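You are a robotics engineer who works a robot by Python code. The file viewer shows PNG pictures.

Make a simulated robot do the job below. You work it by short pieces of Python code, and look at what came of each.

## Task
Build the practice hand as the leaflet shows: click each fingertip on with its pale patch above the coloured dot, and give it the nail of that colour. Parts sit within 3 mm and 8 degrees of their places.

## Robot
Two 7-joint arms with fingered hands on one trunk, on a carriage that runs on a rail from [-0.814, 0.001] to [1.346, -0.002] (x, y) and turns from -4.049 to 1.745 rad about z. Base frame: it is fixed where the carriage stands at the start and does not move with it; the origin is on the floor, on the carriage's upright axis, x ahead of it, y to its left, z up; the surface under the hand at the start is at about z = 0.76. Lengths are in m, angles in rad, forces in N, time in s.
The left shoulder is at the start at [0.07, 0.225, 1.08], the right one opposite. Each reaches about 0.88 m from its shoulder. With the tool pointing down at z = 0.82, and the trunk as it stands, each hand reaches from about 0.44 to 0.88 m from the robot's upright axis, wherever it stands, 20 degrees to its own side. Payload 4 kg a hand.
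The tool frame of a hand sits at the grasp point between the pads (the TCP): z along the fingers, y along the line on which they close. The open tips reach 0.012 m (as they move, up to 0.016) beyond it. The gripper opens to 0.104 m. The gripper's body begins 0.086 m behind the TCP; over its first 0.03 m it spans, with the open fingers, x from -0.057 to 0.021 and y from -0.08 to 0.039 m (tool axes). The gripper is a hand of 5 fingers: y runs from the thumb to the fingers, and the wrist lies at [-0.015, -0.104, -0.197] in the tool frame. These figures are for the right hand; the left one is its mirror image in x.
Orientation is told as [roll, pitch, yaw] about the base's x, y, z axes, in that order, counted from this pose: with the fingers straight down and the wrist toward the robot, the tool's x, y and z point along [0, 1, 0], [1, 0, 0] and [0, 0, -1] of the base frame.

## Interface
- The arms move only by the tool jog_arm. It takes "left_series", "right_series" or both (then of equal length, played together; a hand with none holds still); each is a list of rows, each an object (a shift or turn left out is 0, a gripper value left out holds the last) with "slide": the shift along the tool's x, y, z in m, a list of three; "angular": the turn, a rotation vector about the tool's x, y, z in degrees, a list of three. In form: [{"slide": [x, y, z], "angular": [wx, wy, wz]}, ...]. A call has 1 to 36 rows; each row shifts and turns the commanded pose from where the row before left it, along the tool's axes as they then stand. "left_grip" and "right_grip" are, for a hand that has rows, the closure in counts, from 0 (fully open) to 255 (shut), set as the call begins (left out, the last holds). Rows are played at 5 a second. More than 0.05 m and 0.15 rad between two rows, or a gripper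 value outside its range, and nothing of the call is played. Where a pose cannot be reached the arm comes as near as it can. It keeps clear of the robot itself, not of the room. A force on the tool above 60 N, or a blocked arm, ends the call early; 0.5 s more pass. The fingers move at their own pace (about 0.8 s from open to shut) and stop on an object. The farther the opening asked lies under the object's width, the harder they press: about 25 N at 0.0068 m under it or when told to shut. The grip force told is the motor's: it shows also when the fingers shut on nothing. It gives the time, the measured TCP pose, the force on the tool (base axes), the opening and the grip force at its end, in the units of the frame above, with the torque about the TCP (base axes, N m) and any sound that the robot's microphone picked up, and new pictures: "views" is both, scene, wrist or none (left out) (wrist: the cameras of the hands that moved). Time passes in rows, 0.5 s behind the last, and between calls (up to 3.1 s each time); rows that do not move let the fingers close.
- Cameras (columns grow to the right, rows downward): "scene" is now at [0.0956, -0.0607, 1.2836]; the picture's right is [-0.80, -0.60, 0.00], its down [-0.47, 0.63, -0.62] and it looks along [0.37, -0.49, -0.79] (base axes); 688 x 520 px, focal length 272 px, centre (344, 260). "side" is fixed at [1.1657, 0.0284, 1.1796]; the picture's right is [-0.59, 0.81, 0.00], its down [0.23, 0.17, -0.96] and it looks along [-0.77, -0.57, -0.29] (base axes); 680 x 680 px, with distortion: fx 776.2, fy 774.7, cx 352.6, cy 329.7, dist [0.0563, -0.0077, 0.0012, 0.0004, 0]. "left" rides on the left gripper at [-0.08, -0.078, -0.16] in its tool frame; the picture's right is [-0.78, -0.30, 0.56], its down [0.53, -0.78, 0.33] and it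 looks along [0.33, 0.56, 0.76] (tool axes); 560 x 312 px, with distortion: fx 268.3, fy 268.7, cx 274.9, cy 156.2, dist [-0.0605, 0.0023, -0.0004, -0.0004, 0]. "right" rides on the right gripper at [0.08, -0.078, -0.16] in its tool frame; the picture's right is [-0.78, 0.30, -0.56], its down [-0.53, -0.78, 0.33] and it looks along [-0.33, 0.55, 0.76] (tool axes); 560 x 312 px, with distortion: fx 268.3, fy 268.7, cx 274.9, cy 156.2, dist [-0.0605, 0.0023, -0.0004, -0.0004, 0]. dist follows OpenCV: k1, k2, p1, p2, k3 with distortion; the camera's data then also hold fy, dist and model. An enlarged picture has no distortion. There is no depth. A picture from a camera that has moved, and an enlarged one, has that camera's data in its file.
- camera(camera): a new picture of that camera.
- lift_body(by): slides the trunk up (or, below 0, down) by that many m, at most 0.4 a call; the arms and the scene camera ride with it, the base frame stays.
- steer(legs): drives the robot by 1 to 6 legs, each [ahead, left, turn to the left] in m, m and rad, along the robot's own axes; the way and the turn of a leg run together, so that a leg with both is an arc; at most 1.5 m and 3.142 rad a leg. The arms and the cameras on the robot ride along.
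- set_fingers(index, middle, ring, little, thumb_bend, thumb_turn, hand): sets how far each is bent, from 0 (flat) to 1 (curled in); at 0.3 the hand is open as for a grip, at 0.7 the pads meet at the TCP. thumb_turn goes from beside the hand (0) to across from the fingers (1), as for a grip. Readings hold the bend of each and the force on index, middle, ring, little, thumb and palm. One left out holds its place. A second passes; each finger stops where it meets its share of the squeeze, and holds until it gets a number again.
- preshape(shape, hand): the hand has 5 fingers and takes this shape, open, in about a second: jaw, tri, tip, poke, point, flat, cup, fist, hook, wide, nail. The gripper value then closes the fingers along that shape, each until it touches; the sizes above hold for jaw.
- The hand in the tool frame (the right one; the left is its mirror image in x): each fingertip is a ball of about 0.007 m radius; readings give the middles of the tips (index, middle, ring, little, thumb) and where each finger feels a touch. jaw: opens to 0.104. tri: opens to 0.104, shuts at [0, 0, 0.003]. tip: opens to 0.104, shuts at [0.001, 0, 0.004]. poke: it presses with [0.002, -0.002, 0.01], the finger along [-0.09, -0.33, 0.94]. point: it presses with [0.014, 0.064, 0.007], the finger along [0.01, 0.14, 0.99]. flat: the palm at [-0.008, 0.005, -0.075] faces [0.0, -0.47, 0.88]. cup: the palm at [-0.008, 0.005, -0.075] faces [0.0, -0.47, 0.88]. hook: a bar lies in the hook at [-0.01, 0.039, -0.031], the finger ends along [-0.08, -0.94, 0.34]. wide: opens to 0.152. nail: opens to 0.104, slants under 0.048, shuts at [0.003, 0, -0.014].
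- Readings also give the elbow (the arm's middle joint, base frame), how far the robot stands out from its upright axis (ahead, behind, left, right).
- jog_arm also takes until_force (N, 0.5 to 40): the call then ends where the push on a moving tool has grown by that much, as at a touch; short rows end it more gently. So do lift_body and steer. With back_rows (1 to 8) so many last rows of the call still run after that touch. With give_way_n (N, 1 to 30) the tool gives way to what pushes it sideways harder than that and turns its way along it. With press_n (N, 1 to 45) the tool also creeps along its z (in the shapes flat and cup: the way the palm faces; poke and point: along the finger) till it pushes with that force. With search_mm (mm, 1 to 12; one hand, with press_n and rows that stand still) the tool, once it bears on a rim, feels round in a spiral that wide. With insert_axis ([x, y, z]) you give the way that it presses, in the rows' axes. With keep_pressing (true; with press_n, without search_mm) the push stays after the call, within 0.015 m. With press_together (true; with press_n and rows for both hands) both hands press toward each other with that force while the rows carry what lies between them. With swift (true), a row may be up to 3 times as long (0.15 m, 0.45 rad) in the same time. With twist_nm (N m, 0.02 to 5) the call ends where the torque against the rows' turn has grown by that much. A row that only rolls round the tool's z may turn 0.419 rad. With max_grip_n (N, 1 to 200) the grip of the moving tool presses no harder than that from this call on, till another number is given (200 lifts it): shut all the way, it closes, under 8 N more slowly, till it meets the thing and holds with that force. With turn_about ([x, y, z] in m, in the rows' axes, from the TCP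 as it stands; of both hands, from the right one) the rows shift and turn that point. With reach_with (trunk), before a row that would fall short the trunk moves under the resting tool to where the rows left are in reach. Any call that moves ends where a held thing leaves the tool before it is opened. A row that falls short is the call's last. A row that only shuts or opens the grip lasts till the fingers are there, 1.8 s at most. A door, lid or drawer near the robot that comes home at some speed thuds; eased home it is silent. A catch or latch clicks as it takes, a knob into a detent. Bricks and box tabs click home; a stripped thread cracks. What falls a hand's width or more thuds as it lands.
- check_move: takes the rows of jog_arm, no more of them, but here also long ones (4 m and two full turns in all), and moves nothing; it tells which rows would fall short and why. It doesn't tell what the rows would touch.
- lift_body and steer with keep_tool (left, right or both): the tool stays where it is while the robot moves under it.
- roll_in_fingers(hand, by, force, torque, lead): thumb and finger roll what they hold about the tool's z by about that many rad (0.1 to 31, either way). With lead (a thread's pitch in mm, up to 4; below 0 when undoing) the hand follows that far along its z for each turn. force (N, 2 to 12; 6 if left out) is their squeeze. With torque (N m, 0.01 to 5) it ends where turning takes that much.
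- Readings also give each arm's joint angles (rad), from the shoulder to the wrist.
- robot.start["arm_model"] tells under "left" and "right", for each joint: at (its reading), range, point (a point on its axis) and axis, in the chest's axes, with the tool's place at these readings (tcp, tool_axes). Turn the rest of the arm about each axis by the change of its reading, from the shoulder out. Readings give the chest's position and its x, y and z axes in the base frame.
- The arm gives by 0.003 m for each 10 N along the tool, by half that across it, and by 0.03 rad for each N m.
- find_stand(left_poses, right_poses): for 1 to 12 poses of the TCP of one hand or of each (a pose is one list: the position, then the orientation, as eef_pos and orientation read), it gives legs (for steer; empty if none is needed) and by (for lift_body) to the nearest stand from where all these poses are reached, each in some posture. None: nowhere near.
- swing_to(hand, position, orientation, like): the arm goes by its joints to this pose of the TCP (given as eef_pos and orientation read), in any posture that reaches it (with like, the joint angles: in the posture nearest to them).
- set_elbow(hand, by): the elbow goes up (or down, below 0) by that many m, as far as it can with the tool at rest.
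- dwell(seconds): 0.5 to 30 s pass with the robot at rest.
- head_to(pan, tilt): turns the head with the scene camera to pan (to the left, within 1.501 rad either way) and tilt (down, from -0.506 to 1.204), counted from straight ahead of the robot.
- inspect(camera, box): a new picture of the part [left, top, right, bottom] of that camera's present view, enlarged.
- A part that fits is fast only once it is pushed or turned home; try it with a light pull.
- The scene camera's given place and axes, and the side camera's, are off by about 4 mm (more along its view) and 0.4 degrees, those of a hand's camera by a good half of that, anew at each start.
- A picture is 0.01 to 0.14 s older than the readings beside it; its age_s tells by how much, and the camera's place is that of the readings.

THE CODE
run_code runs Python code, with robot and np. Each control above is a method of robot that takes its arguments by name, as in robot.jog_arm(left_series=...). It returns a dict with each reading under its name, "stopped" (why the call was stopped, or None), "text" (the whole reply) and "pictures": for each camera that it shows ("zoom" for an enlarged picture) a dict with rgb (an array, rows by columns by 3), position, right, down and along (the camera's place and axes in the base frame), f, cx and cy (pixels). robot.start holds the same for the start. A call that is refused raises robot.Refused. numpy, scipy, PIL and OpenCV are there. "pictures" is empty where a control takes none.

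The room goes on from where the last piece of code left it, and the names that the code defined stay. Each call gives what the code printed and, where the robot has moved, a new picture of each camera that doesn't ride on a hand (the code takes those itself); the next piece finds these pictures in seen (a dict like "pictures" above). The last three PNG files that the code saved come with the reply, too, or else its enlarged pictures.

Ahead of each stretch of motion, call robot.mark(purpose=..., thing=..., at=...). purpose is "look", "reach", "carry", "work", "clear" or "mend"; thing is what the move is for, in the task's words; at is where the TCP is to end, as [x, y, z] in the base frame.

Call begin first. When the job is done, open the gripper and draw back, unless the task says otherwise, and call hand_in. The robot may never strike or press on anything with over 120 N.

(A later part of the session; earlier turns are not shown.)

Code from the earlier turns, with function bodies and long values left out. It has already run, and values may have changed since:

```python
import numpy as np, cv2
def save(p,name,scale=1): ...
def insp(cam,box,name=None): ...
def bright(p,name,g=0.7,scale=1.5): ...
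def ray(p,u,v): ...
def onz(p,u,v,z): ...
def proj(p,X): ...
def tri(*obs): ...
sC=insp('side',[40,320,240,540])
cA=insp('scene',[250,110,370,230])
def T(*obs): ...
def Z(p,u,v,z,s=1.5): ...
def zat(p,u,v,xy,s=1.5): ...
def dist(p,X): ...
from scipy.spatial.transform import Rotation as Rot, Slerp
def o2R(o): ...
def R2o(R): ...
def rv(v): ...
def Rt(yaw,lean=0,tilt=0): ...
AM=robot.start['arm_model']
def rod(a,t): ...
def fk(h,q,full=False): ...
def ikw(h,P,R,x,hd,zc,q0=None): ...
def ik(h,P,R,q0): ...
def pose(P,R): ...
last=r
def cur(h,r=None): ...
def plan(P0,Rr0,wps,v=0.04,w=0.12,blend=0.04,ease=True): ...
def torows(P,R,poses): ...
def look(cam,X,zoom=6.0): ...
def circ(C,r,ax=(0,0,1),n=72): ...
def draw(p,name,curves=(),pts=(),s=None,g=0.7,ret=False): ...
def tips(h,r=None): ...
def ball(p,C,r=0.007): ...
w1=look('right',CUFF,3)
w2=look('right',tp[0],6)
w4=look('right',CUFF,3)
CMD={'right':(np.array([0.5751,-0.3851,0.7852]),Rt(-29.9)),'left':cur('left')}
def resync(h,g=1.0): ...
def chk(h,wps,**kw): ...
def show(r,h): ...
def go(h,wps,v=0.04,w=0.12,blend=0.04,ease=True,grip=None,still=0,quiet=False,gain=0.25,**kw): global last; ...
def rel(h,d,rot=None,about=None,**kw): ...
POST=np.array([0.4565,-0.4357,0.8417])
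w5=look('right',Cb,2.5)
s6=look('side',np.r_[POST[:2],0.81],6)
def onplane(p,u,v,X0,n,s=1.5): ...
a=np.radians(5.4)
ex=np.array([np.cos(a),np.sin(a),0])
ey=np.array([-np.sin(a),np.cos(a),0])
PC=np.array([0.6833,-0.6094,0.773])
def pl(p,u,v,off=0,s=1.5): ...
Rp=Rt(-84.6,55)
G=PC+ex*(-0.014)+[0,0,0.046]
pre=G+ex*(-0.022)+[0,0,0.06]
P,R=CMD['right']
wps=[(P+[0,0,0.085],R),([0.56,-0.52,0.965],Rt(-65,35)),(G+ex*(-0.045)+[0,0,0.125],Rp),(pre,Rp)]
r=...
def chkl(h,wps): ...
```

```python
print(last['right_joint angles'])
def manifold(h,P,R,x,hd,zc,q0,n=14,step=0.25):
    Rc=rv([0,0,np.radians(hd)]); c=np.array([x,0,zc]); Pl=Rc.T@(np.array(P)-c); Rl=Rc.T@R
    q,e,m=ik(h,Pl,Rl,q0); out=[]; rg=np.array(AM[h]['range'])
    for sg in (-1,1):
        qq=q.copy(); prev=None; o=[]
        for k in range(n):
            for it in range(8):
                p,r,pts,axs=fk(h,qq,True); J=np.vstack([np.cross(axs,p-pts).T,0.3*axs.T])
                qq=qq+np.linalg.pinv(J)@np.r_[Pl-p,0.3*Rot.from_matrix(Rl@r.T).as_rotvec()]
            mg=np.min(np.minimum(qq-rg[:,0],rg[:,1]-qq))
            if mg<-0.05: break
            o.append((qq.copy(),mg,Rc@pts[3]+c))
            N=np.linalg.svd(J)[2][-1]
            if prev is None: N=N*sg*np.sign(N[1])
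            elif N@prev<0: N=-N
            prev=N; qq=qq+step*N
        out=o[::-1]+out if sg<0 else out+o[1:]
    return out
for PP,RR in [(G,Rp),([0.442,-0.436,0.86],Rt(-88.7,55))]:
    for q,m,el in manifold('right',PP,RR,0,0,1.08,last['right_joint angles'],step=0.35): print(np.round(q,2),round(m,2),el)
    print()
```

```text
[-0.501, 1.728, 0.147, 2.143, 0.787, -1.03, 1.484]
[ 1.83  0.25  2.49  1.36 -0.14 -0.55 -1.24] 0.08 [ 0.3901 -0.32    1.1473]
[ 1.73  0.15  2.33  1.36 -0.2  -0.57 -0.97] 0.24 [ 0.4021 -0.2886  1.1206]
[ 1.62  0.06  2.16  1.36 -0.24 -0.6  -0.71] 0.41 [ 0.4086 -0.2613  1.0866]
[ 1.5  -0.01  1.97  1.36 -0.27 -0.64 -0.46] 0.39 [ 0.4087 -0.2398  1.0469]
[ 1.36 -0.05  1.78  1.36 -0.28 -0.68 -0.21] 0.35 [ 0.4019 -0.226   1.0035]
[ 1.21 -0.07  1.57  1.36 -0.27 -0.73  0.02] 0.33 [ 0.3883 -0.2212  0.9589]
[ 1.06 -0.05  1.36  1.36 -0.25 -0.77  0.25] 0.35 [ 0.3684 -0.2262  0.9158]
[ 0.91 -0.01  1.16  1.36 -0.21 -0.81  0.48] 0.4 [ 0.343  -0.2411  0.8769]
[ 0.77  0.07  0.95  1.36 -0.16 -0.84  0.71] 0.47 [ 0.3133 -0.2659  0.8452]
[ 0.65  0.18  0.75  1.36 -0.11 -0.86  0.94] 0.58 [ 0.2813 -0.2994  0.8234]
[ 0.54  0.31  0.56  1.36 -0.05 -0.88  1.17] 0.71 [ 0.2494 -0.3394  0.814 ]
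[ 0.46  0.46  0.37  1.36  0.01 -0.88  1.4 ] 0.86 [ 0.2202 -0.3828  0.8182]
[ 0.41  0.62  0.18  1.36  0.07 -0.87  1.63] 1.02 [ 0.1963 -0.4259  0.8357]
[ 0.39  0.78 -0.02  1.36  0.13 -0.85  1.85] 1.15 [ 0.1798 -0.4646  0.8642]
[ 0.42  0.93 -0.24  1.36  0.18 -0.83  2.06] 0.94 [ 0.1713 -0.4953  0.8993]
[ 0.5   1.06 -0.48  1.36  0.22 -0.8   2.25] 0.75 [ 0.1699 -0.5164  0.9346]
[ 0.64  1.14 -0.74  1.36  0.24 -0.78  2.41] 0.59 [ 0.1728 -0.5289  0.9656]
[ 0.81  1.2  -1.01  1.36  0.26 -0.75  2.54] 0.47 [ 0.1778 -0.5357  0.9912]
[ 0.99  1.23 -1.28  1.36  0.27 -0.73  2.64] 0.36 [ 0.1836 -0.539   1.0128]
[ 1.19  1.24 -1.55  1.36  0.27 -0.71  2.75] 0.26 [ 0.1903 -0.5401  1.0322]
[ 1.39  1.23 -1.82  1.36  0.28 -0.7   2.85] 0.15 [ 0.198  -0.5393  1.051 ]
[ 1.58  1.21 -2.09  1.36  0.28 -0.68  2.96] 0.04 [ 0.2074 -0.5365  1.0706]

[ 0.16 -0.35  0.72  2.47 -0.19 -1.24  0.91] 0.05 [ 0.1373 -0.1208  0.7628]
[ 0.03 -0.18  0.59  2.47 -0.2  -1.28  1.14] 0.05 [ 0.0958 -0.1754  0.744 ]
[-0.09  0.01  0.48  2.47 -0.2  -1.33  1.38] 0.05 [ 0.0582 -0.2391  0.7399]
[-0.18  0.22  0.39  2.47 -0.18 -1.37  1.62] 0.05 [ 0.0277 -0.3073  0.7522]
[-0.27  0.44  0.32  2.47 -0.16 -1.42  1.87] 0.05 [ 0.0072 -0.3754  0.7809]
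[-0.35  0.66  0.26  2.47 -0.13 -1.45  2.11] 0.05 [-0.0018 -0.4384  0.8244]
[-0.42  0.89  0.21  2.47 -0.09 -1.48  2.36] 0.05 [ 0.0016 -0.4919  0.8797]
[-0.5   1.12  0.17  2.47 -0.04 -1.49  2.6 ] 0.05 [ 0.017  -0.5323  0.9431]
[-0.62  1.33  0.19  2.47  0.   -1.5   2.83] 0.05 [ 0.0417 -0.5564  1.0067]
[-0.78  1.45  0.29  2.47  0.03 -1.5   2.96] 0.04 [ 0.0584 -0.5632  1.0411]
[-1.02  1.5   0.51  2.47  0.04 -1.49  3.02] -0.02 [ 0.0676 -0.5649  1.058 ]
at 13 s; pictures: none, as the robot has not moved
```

```python
robot.mark(purpose='clear',thing='cuff',at=[0.463,-0.439,0.935])
go('right',[],grip=55,still=1)
def body(by):
    global last
    z0=last['chest position'][2]
    last=robot.lift_body(by=by)
    for h in CMD: resync(h,1.0)
    print(last['stopped'],last['chest position'],last['right_eef_pos'],last['left_eef_pos'])
body(0.13)
wps=[([0.56,-0.52,0.965],Rt(-65,35)),(G+ex*(-0.045)+[0,0,0.125],Rp),(pre,Rp)]
chkl('right',wps+[(G,Rp),(G+[0,0,0.09],Rp),([0.442,-0.436,0.90],Rt(-88.7,55)),([0.442,-0.436,0.86],Rt(-88.7,55))])
print(last['right_joint angles'],last['right_elbow'])
s7=look('side',np.r_[POST[:2],0.82],6); draw(s7,'a.png')
c7=look('scene',np.r_[POST[:2],0.82],6); draw(c7,'b.png')
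w7=look('right',np.r_[POST[:2],0.83],4); draw(w7,'c.png')
```

```text
t 14.2 stop None | pos [0.4632, -0.4389, 0.8047] ori [ -0.06  -0.17 -29.79] F [0.28, -0.04, 0.6] T [-0.04, 0.01, -0.01] w 0.0823 gf 0.0 ff [0.1, 0.0, 0.0, 0.1, 0.0, 0.0] elb [0.1146, -0.5591, 1.1185] cz 1.0801
   meas-cmd mm [-0.1  0.  -0.2] deg [0.06 0.1  0.  ]
None [-0.0001, 0.0007, 1.2105] [0.4629, -0.4386, 0.9342] [0.6175, -0.0603, 1.1964]
right hand would fall short: row 2, 3, 4, 5, 6, 7 (row 2: joint 1, 7 at its end (1 is at the shoulder); short by 0.02 m and 0.087 rad; another posture of the arm reaches the last pose; with reach_with the robot looks for a place from which the rows are in reach)
right fingertips at the last pose, as now bent (base frame): [[0.45, -0.484, 0.865], [0.441, -0.484, 0.851], [0.382, -0.43, 0.871], [0.37, -0.429, 0.866], [0.443, -0.387, 0.858]]
[-0.497, 1.726, 0.141, 2.147, 0.785, -1.03, 1.484] [0.1154, -0.5614, 1.2479]
at 16 s; pictures: scene, side, a.png, b.png, c.png
```

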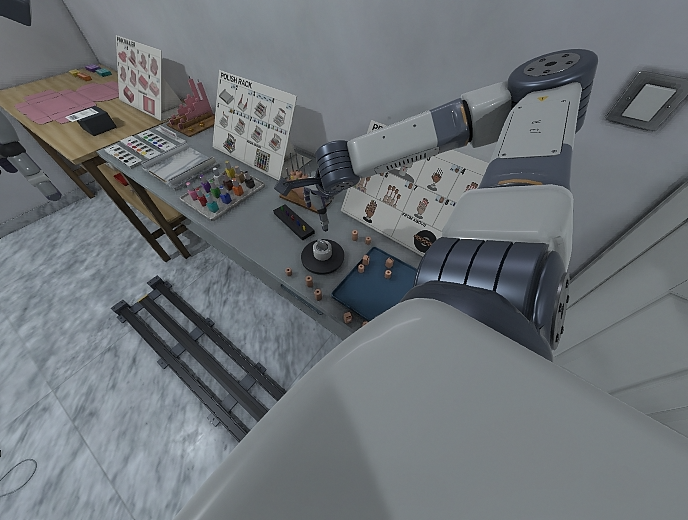

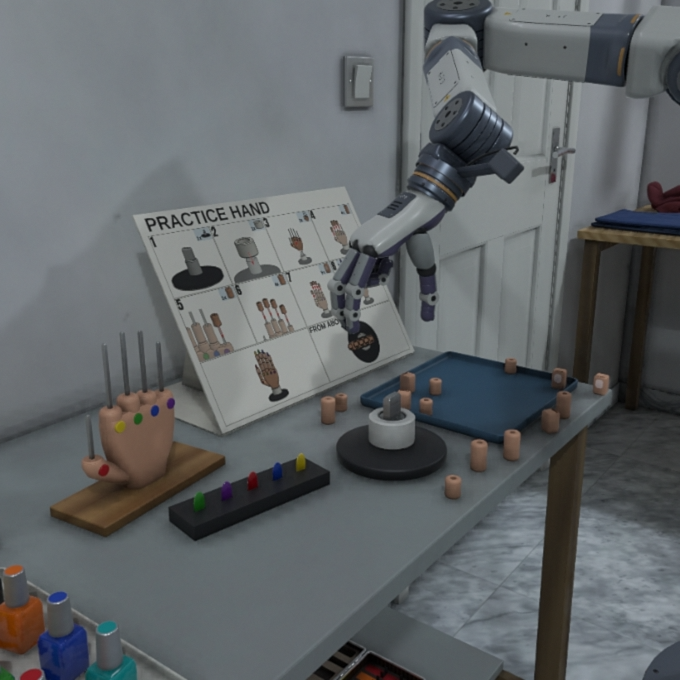

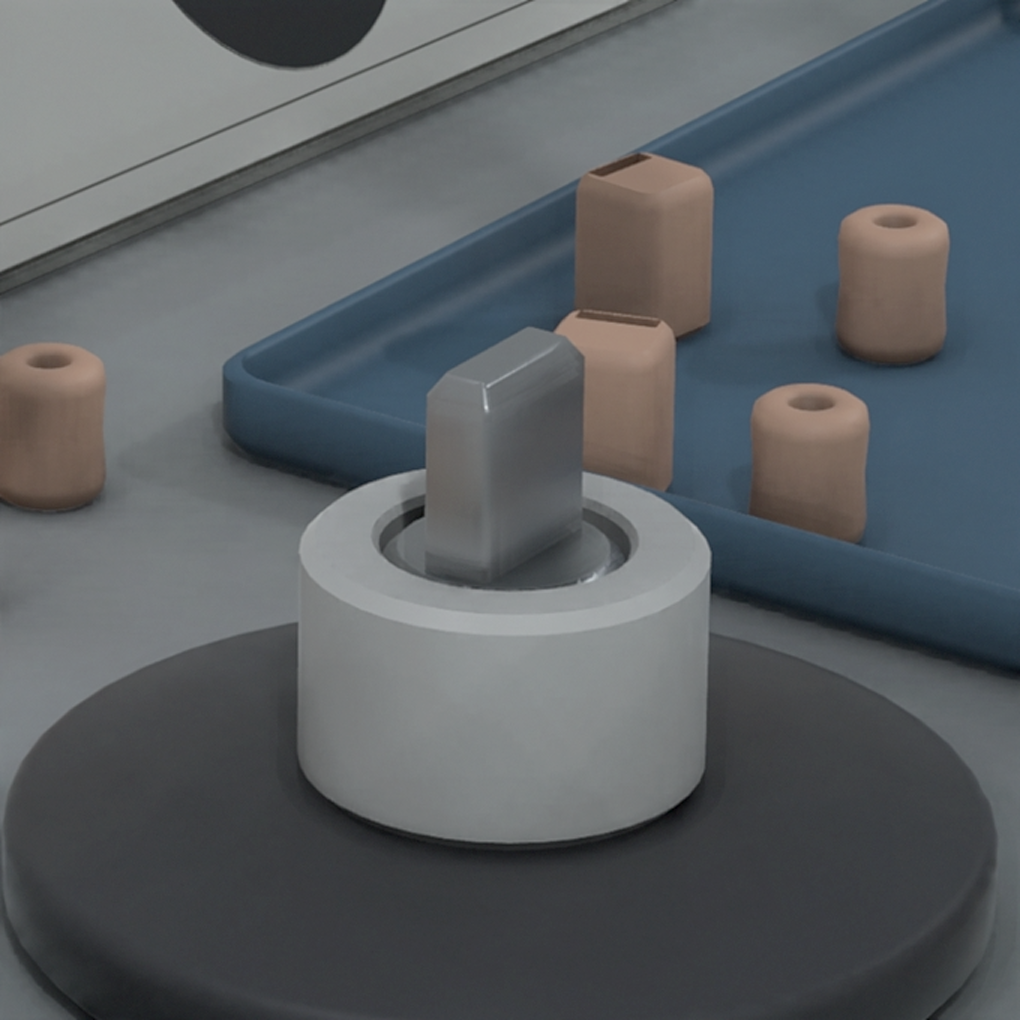

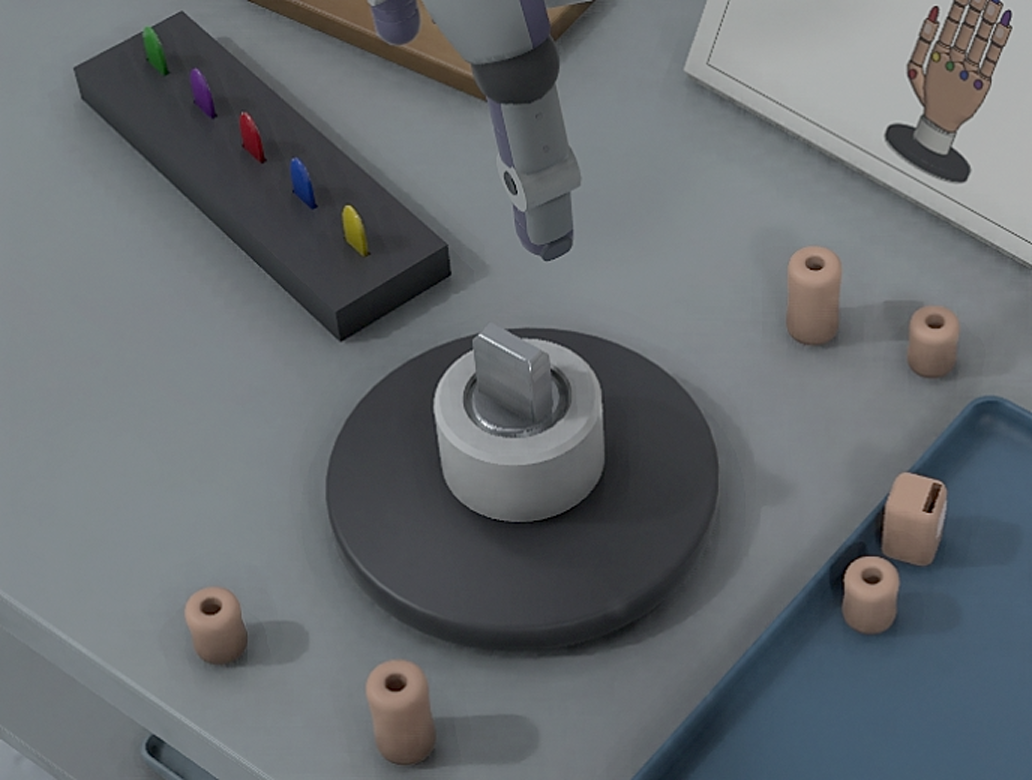

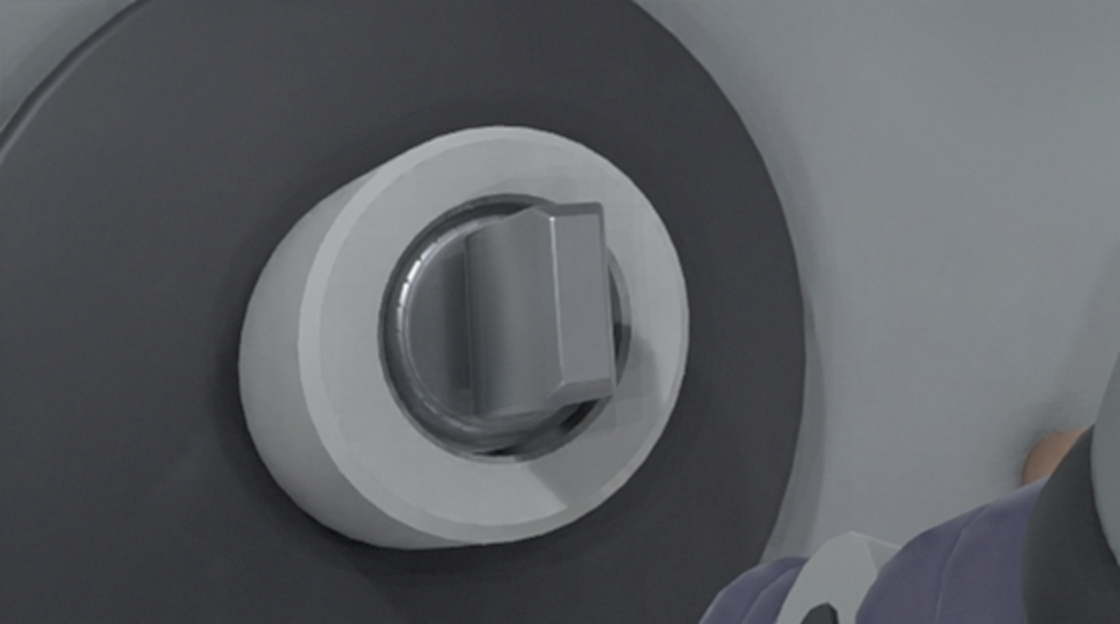

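```python
ap=G+ex*(-0.05)+[0,0,0.10]
M=manifold('right',ap,Rp,0,0,1.21,[0.4,0.7,0.1,1.3,0.1,-0.8,1.7],step=0.3)
for i,(q,m,el) in enumerate(M): print(i,np.round(q,2),round(m,2),el)
HANDPTS=np.array([[0.008,0.056,0.011],[-0.01,0.056,0.011],[0,-0.056,0.011],[0.018,0.06,-0.035],[-0.02,0.06,-0.035],[-0.055,0.03,-0.035],[-0.057,0.04,-0.086],[0.021,0.04,-0.086],[-0.057,-0.05,-0.11],[0.08,-0.078,-0.16]])
def leaf_clear(X):
    "distance in front of the leaflet's face for points within its x range"
    X=np.atleast_2d(X); n=np.array([0,0.2593,0.1457]); n/=np.linalg.norm(n)
    d=(X-[0.5406,-0.6344,0.768])@n; return np.where((X[:,0]<0.55)&(X[:,2]<1.04),d,9)
def sweep(h,q0,q1,x=0,hd=0,zc=1.21,n=9):
    Rc=rv([0,0,np.radians(hd)]); c=np.array([x,0,zc])
    for t in np.linspace(0,1,n):
        p,r,pts,_=fk(h,np.array(q0)*(1-t)+np.array(q1)*t,True); p=Rc@p+c; r=Rc@r
        hp=HANDPTS*([1,1,1] if h=='right' else [-1,1,1]); W=p+hp@r.T
        print(round(t,2),p,'elbow',Rc@pts[3]+c,'minz %.3f maxx %.3f leaf %.3f'%(W[:,2].min(),W[:,0].max(),leaf_clear(W).min()))
i=int(np.argmin([abs(q[2]-0.1) for q,m,el in M])); qa=M[i][0]; sweep('right',last['right_joint angles'],qa)
```

```text
0 [ 1.81  0.3   2.52  1.48 -0.12 -0.71 -1.31] 0.05 [ 0.3862 -0.3358  1.2712]
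1 [ 1.72  0.19  2.38  1.48 -0.14 -0.73 -1.09] 0.19 [ 0.3997 -0.3029  1.2451]
2 [ 1.62  0.1   2.23  1.48 -0.15 -0.75 -0.87] 0.34 [ 0.4071 -0.2735  1.2128]
3 [ 1.5   0.02  2.08  1.48 -0.15 -0.77 -0.65] 0.42 [ 0.408  -0.2492  1.1759]
4 [ 1.37 -0.04  1.91  1.48 -0.14 -0.79 -0.45] 0.36 [ 0.4024 -0.231   1.1361]
5 [ 1.24 -0.07  1.74  1.48 -0.13 -0.81 -0.24] 0.33 [ 0.3907 -0.2198  1.0952]
6 [ 1.1  -0.09  1.57  1.48 -0.11 -0.83 -0.04] 0.32 [ 0.3732 -0.2159  1.0551]
7 [ 0.96 -0.07  1.4   1.48 -0.09 -0.84  0.16] 0.33 [ 0.3507 -0.2196  1.0172]
8 [ 0.82 -0.04  1.23  1.48 -0.07 -0.86  0.35] 0.36 [ 0.324  -0.231   0.9831]
9 [ 0.69  0.02  1.06  1.48 -0.04 -0.86  0.55] 0.42 [ 0.294  -0.2498  0.9546]
10 [ 0.57  0.1   0.9   1.48 -0.01 -0.87  0.76] 0.5 [ 0.2621 -0.2755  0.9333]
11 [ 0.46  0.2   0.75  1.48  0.02 -0.87  0.96] 0.61 [ 0.2297 -0.307   0.9206]
12 [ 0.36  0.32  0.6   1.48  0.05 -0.86  1.17] 0.72 [ 0.1989 -0.343   0.9176]
13 [ 0.28  0.45  0.45  1.48  0.08 -0.85  1.38] 0.85 [ 0.1713 -0.3813  0.9248]
14 [ 0.22  0.59  0.31  1.48  0.1  -0.84  1.6 ] 0.99 [ 0.1487 -0.4196  0.9418]
15 [ 0.17  0.74  0.17  1.48  0.12 -0.82  1.81] 1.03 [ 0.1323 -0.4557  0.9673]
16 [ 0.15  0.88  0.01  1.48  0.14 -0.8   2.02] 0.99 [ 0.1229 -0.4872  0.9991]
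17 [ 0.17  1.02 -0.16  1.48  0.15 -0.78  2.22] 0.79 [ 0.1204 -0.5122  1.0339]
18 [ 0.23  1.13 -0.35  1.48  0.15 -0.76  2.4 ] 0.61 [ 0.1232 -0.5296  1.0672]
19 [ 0.34  1.22 -0.56  1.48  0.15 -0.75  2.54] 0.46 [ 0.1289 -0.5402  1.0952]
20 [ 0.49  1.27 -0.79  1.48  0.14 -0.74  2.66] 0.34 [ 0.1353 -0.5461  1.117 ]
21 [ 0.66  1.31 -1.01  1.48  0.14 -0.73  2.75] 0.25 [ 0.1415 -0.5493  1.1341]
22 [ 0.83  1.33 -1.24  1.48  0.14 -0.72  2.83] 0.18 [ 0.1474 -0.5509  1.1482]
23 [ 1.01  1.34 -1.47  1.48  0.13 -0.71  2.89] 0.11 [ 0.1532 -0.5516  1.1606]
24 [ 1.2   1.34 -1.7   1.48  0.13 -0.71  2.96] 0.04 [ 0.1593 -0.5515  1.1723]
25 [ 1.38  1.33 -1.92  1.48  0.12 -0.7   3.03] -0.03 [ 0.166  -0.5508  1.1843]
0.0 [ 0.4618 -0.4383  0.9329] elbow [ 0.1137 -0.5605  1.2492] minz 0.922 maxx 0.523 leaf 0.214
0.12 [ 0.4969 -0.4719  0.9519] elbow [ 0.0935 -0.5648  1.2145] minz 0.935 maxx 0.549 leaf 0.191
0.25 [ 0.5238 -0.5072  0.9675] elbow [ 0.0794 -0.5638  1.1767] minz 0.947 maxx 0.571 leaf 0.165
0.38 [ 0.5437 -0.5417  0.9773] elbow [ 0.0721 -0.5577  1.1373] minz 0.956 maxx 0.587 leaf 0.138
0.5 [ 0.5588 -0.5728  0.9797] elbow [ 0.0716 -0.5466  1.0978] minz 0.958 maxx 0.596 leaf 0.111
0.62 [ 0.5717 -0.5978  0.9742] elbow [ 0.0779 -0.5305  1.0596] minz 0.955 maxx 0.604 leaf 0.086
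0.75 [ 0.5846 -0.6146  0.9611] elbow [ 0.0907 -0.5098  1.0243] minz 0.945 maxx 0.612 leaf 0.066
0.88 [ 0.6001 -0.621   0.9419] elbow [ 0.1091 -0.4847  0.9931] minz 0.924 maxx 0.622 leaf 0.052
1.0 [ 0.6196 -0.6154  0.919 ] elbow [ 0.1323 -0.4557  0.9673] minz 0.894 maxx 0.638 leaf 0.049
at 16 s; pictures: none, as the robot has not moved
```

```python
def swing(h,P,R,like=None):
    global last
    a=dict(hand=h,position=[float(x) for x in P],orientation=[float(x) for x in R2o(R)])
    if like is not None: a['like']=[float(x) for x in like]
    last=robot.swing_to(**a); show(last,h); CMD[h]=(np.array(P,float),R)
    Pm,Rm=cur(h); print('   meas-cmd',np.round((Pm-P)*1000,1),np.round(np.degrees(Rot.from_matrix(Rm@R.T).as_rotvec()),2),last[h+'_joint angles'])
    if last['stopped'] or np.linalg.norm(Pm-P)>0.006: resync(h,1)
robot.mark(purpose='reach',thing='palm',at=[float(x) for x in G])
swing('right',ap,Rp,qa)
chkl('right',[(pre,Rp),(G,Rp),(G+[0,0,0.09],Rp),([0.442,-0.436,0.90],Rt(-88.7,55)),([0.442,-0.436,0.86],Rt(-88.7,55))])
RODX=np.array([0.065,0.036,0.012,-0.012,-0.036]); RODH=np.array([0.102,0.168,0.1744,0.169,0.150]); KNH=np.array([0.056,0.100,0.106,0.101,0.094])
def rods(C,e): return [np.array([C+e*x+[0,0,k],C+e*x+[0,0,t]]) for x,k,t in zip(RODX,KNH,RODH)]
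w8=look('right',PC+[0,0,0.09],1.5); draw(w8,'a.png',rods(PC,ex)+[ball(w8,t) for t in tips('right')[[0,1,4]]],[G])
s8=look('side',PC+[0,0,0.09],3); draw(s8,'b.png',rods(PC,ex)+[ball(s8,t) for t in tips('right')[[0,1,4]]],[G])
```

```text
t 19.0 stop None | pos [0.6199, -0.6143, 0.9182] ori [ 54.72   0.   -84.63] F [0.7, -0.8, -0.3] T [0.02, -0.03, 0.02] w 0.0815 gf 0.1 ff [0.0, 0.1, 0.0, 0.0, 0.0, 0.0] elb [0.1381, -0.4439, 0.9586] cz 1.2102
   meas-cmd [ 0.3  1.1 -0.8] [-0.03  0.28 -0.03] [0.182, 0.7, 0.201, 1.48, 0.117, -0.829, 1.756]
every row is in reach
right fingertips at the last pose, as now bent (base frame): [[0.451, -0.484, 0.865], [0.442, -0.484, 0.851], [0.382, -0.43, 0.871], [0.371, -0.43, 0.865], [0.443, -0.387, 0.858]]
at 19 s; pictures: scene, side, a.png, b.png
```

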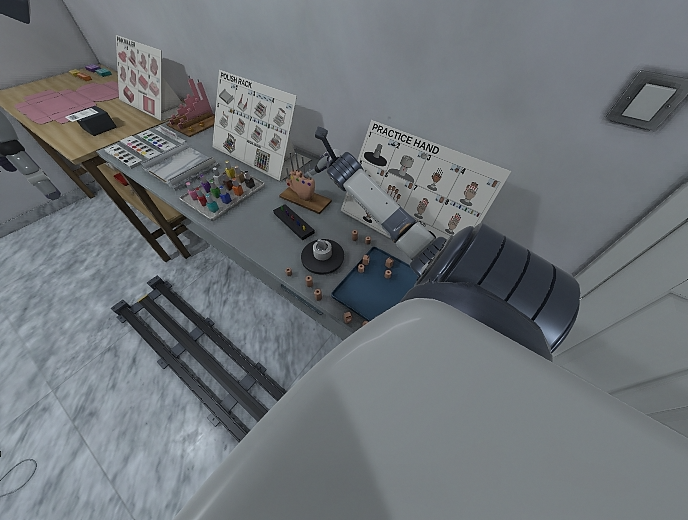

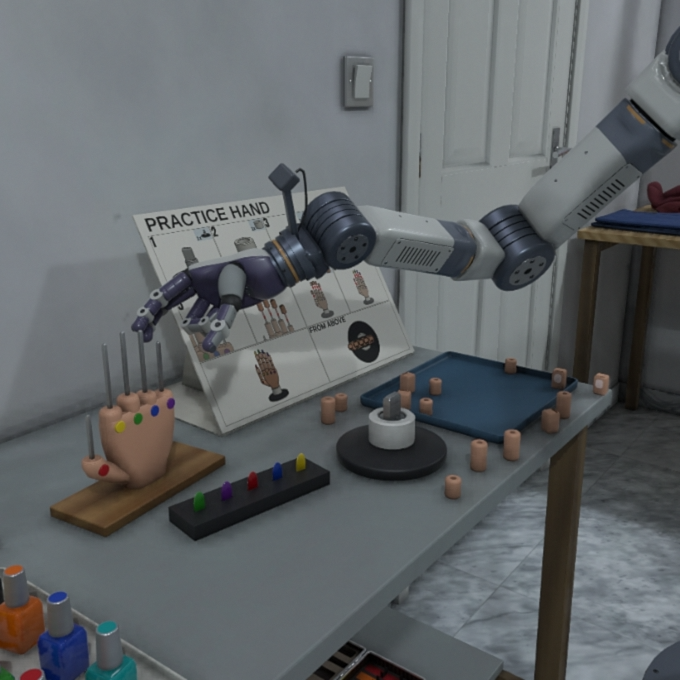

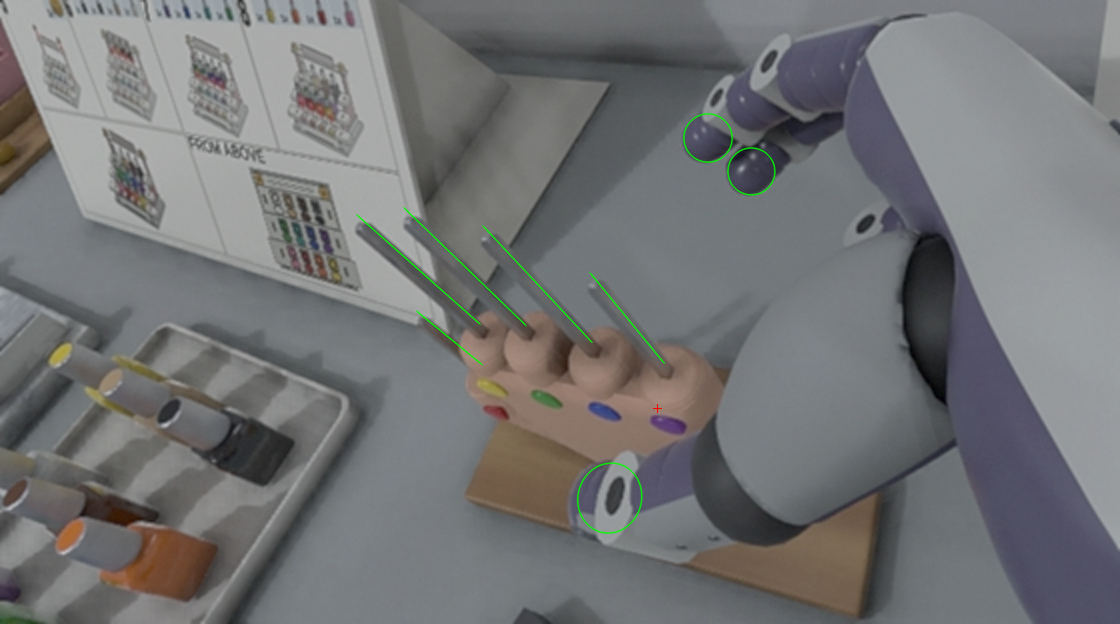

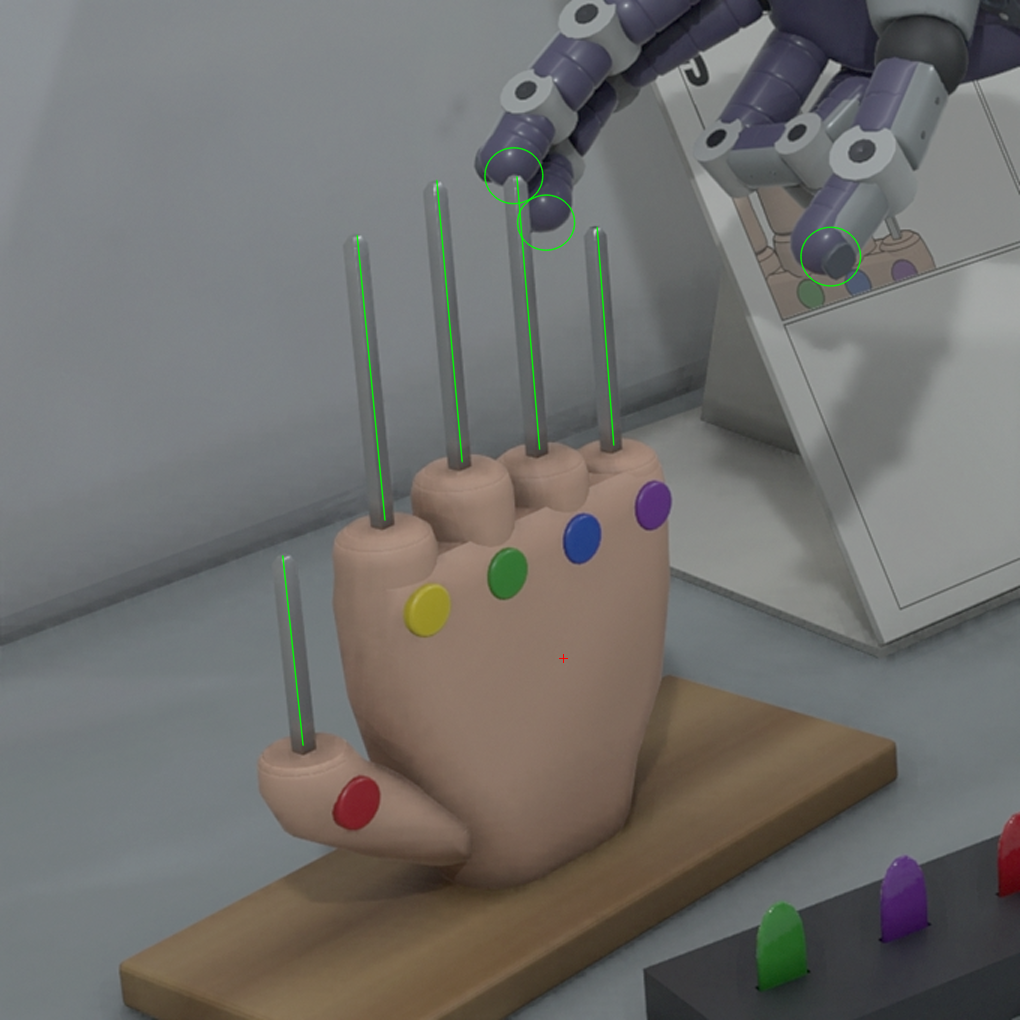

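```python
for n,p in [('w1',w1),('w2',w2),('w4',w4),('w5',w5),('w7',w7),('w8',w8)]:
    P,R=cur('right',p['st']); print(n,R.T@(p['position']-P),R.T@p['right'],R.T@p['down'],R.T@p['along'],p['f'],p['cx'],p['cy'])
tp=tips('right'); print(last['right_fingertips'])
w9=look('right',tp[0],6); draw(w9,'a.png',[ball(w9,t) for t in tp[[0,1,4]]],tp[[0,1,4]])
w10=look('right',tp[4],6); draw(w10,'b.png',[ball(w10,t) for t in tp[[0,1,4]]],tp[[0,1,4]])
w11=look('right',PC+[0,0,0.13],3); draw(w11,'c.png',rods(PC,ex))
```

```text
w1 [ 0.081  -0.0771 -0.1576] [-0.7759  0.2968 -0.5565] [-0.5354 -0.7762  0.3328] [-0.3332  0.5563  0.7612] 779.6 419.7 -37.3
w2 [ 0.081  -0.0771 -0.1576] [-0.7759  0.2968 -0.5565] [-0.5354 -0.7762  0.3328] [-0.3332  0.5563  0.7612] 1594.7 249.1 186.6
w4 [ 0.0803 -0.0773 -0.1589] [-0.7771  0.2952 -0.556 ] [-0.5329 -0.7786  0.3313] [-0.3351  0.5536  0.7623] 792.5 270.3 15.3
w5 [ 0.0796 -0.0785 -0.1592] [-0.7751  0.2985 -0.557 ] [-0.5362 -0.777   0.3297] [-0.3343  0.5541  0.7623] 649.9 337.9 -4.6
w7 [ 0.0796 -0.0771 -0.1582] [-0.7759  0.2965 -0.5567] [-0.5346 -0.7775  0.3309] [-0.3348  0.5544  0.762 ] 1032.5 532.5 -141.8
w8 [ 0.0795 -0.0764 -0.1607] [-0.7765  0.2964 -0.5562] [-0.5351 -0.7763  0.3334] [-0.3329  0.5564  0.7613] 375.7 353.4 76.6
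[[0.0089, 0.0485, 0.0037], [-0.0086, 0.0483, 0.0047], [-0.0254, -0.0073, -0.0552], [-0.0365, -0.0077, -0.0615], [0.0003, -0.0495, 0.0025]]
at 19 s; pictures: a.png, b.png, c.png
```

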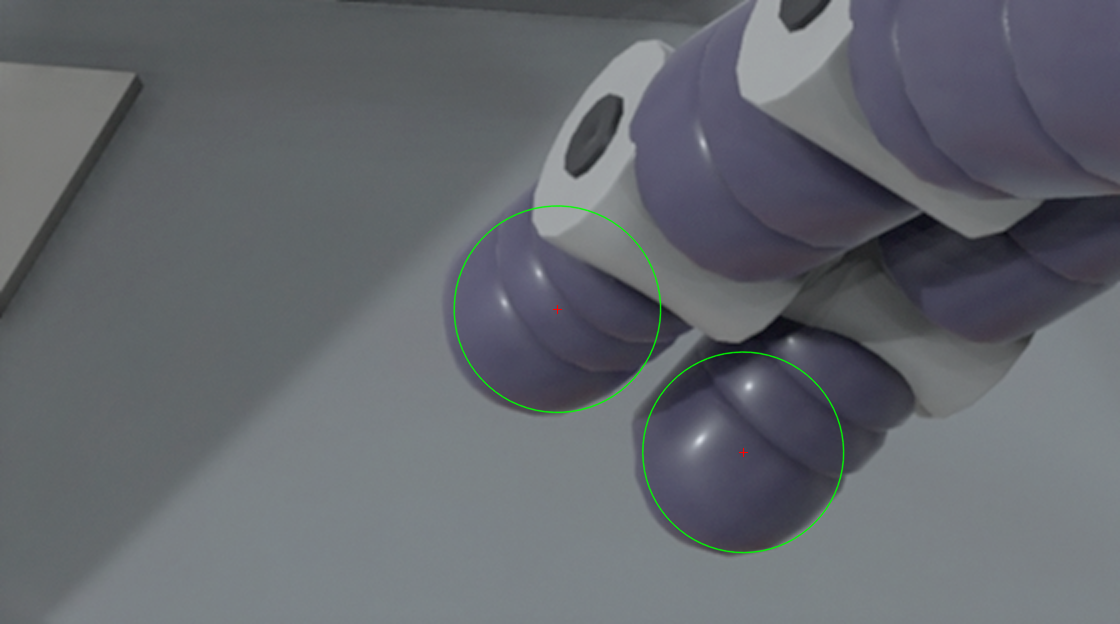

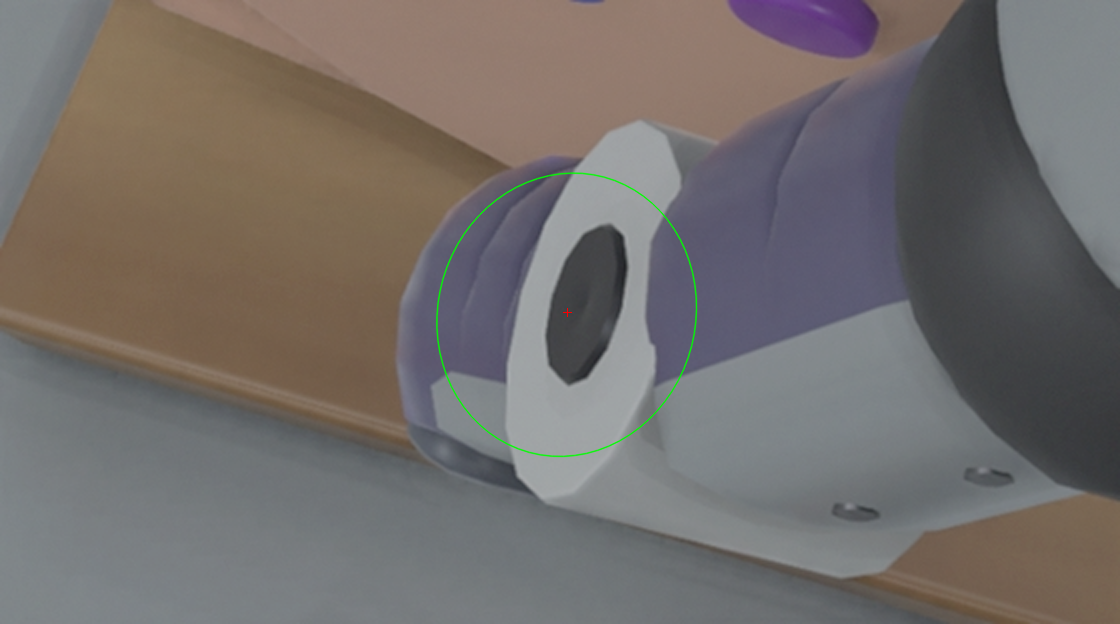

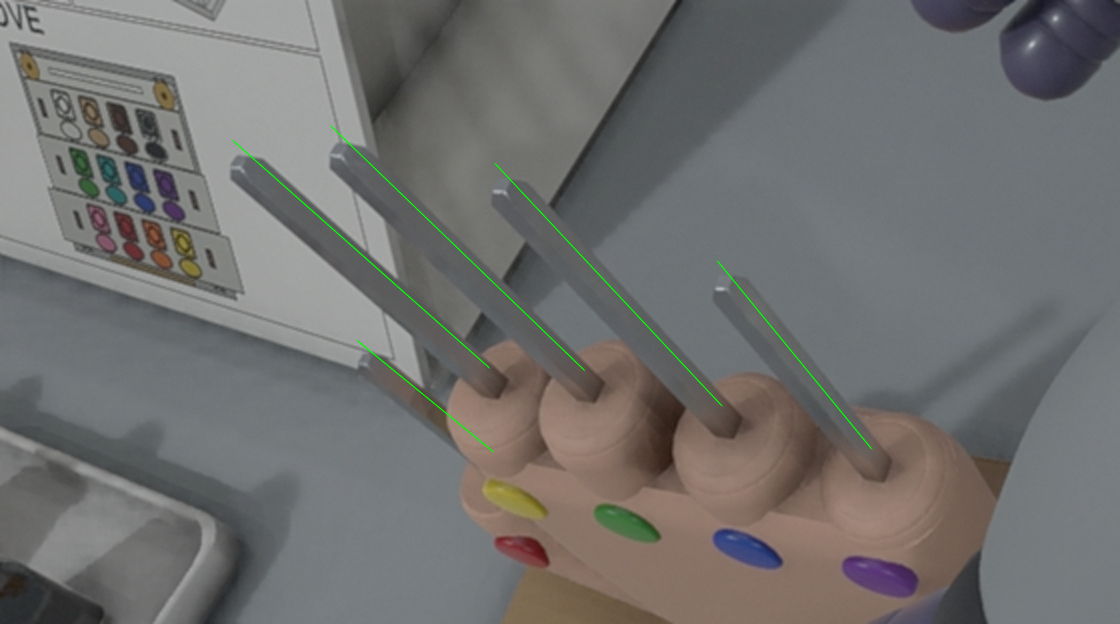

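```python
G2=G+ey*0.001
go('right',[(pre+ey*0.001,Rp),(G2,Rp)],v=0.025,grip=125)
go('right',[],grip=208,still=1,max_grip_n=20)
print(last['right_fingertips'],last.get('right_touch'))
w12=look('right',PC+[0,0,0.09],1.5); draw(w12,'a.png',rods(PC,ex))
s12=look('side',PC+[0,0,0.09],3); draw(s12,'b.png',rods(PC,ex))
c12=look('scene',PC+[0,0,0.07],6); draw(c12,'c.png',rods(PC,ex))
```

```text
t 20.7 stop None | pos [0.6698, -0.6082, 0.8194] ori [ 54.72  -0.11 -84.63] F [0.4, -0.7, 0.7] T [0.0, 0.03, 0.02] w 0.0524 gf 0.1 ff [0.0, 0.0, 0.1, 0.0, 0.1, 0.1] elb [0.1922, -0.4043, 0.9489] cz 1.2102
   meas-cmd mm [0.5 1.5 0.4] deg [-0.14  0.27 -0.03]
t 22.0 stop None | pos [0.6696, -0.6086, 0.8194] ori [ 54.72  -0.11 -84.63] F [0.17, -0.67, 0.03] T [0.0, -0.02, -0.02] w 0.023 gf 19.1 ff [8.6, 9.1, 0.0, 0.0, 17.2, 0.1] elb [0.1937, -0.3999, 0.9445] cz 1.2102
   meas-cmd mm [0.2 0.7 0.3] deg [-0.11  0.2  -0.02]
[[0.0091, 0.0173, 0.0041], [-0.0083, 0.0189, 0.0045], [-0.0258, -0.0077, -0.0601], [-0.0363, -0.0078, -0.0662], [0.0002, -0.0197, 0.0031]] [[0.0087, 0.0134, 0.0039], [-0.0073, 0.0156, 0.0034], None, None, [-0.0005, -0.0148, 0.0024]]
at 22 s; pictures: scene, side, a.png, b.png, c.png
```

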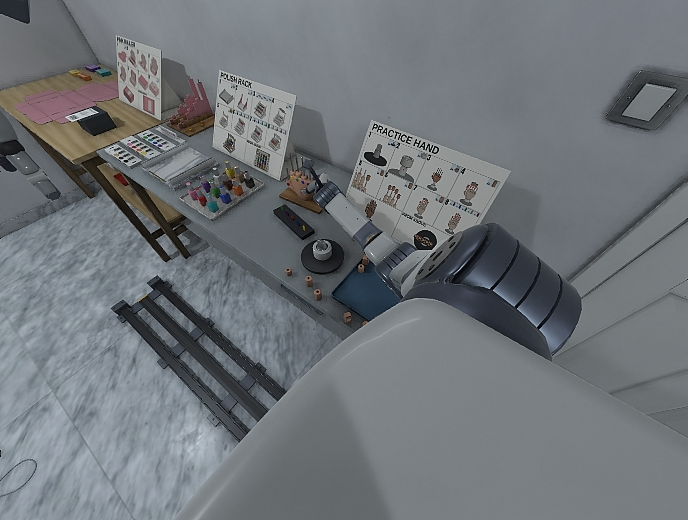

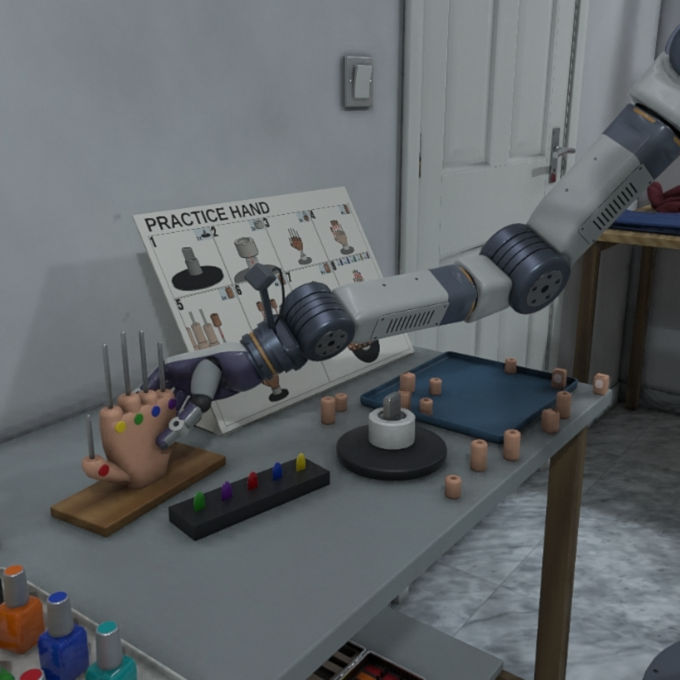

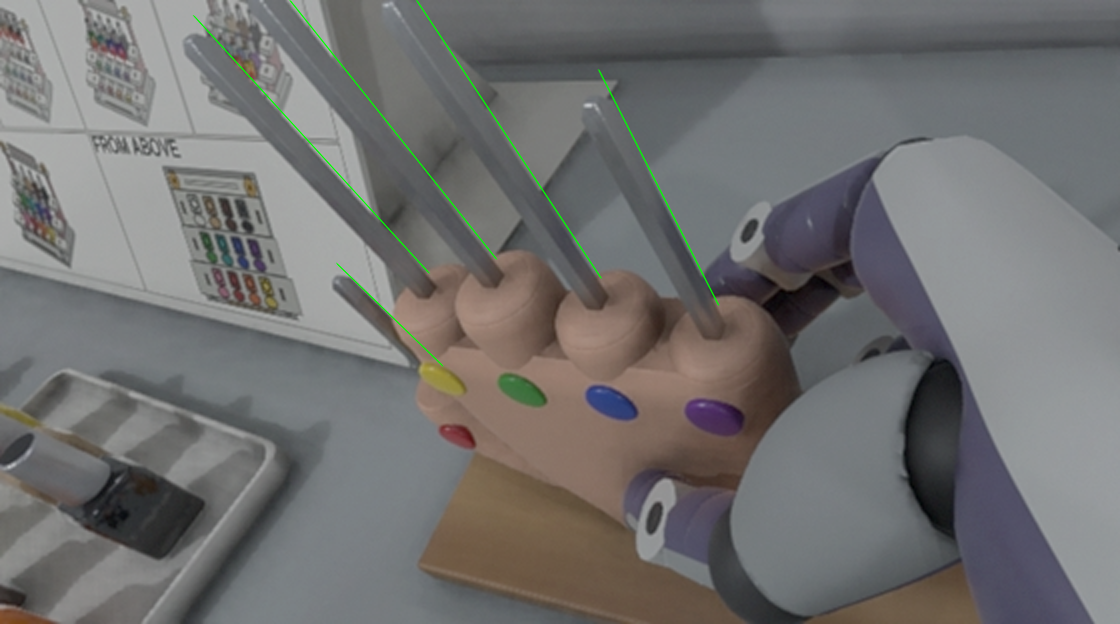

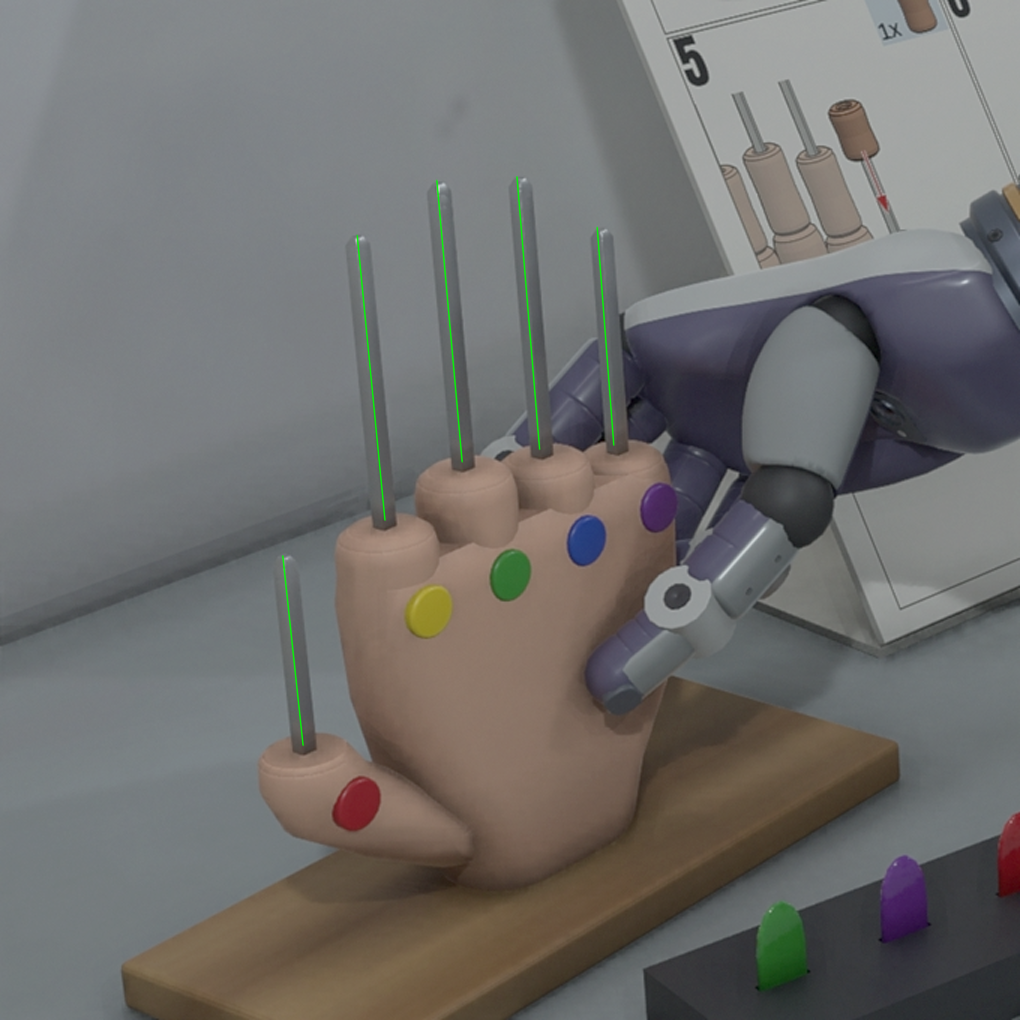

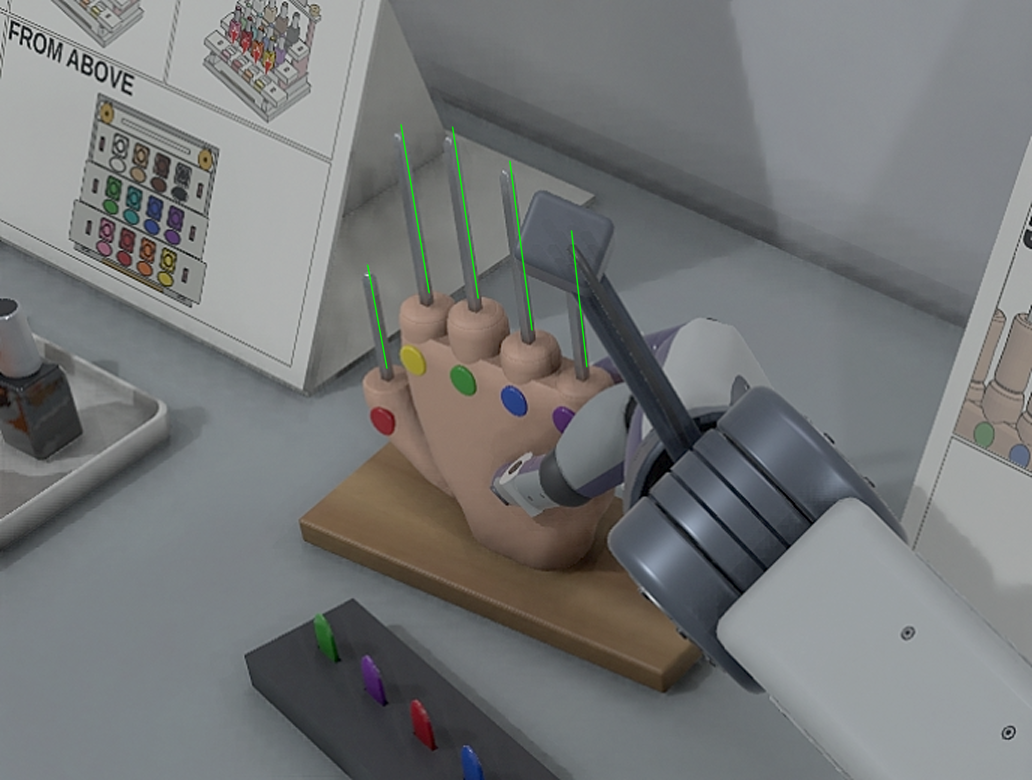

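```python
robot.mark(purpose='carry',thing='palm',at=[0.442,-0.436,0.861])
P,R=CMD['right']
go('right',[(P+[0,0,0.05],R)],v=0.012,gain=0)
print(last['right_fingertips'])
w13=look('right',PC+[0,0,0.14],1.5); draw(w13,'a.png',rods(PC+[0,0,0.05],ex))
s13=look('side',PC+[0,0,0.11],2.6); draw(s13,'b.png',rods(PC+[0,0,0.05],ex))
```

```text
t 23.8 stop None | pos [0.6696, -0.61, 0.8674] ori [ 54.6    0.   -84.63] F [0.6, -0.1, -2.0] T [0.01, 0.03, 0.0] w 0.0226 gf 12.6 ff [5.9, 5.8, 0.0, 0.2, 11.7, 0.0] elb [0.1894, -0.418, 0.9536] cz 1.2101
   meas-cmd mm [ 0.2 -0.7 -1.7] deg [-0.    0.33 -0.02]
[[0.0077, 0.0178, 0.0039], [-0.0094, 0.0189, 0.004], [-0.0251, -0.004, -0.067], [-0.0367, -0.0065, -0.0704], [-0.001, -0.0212, 0.0028]]
at 24 s; pictures: scene, side, a.png, b.png
```

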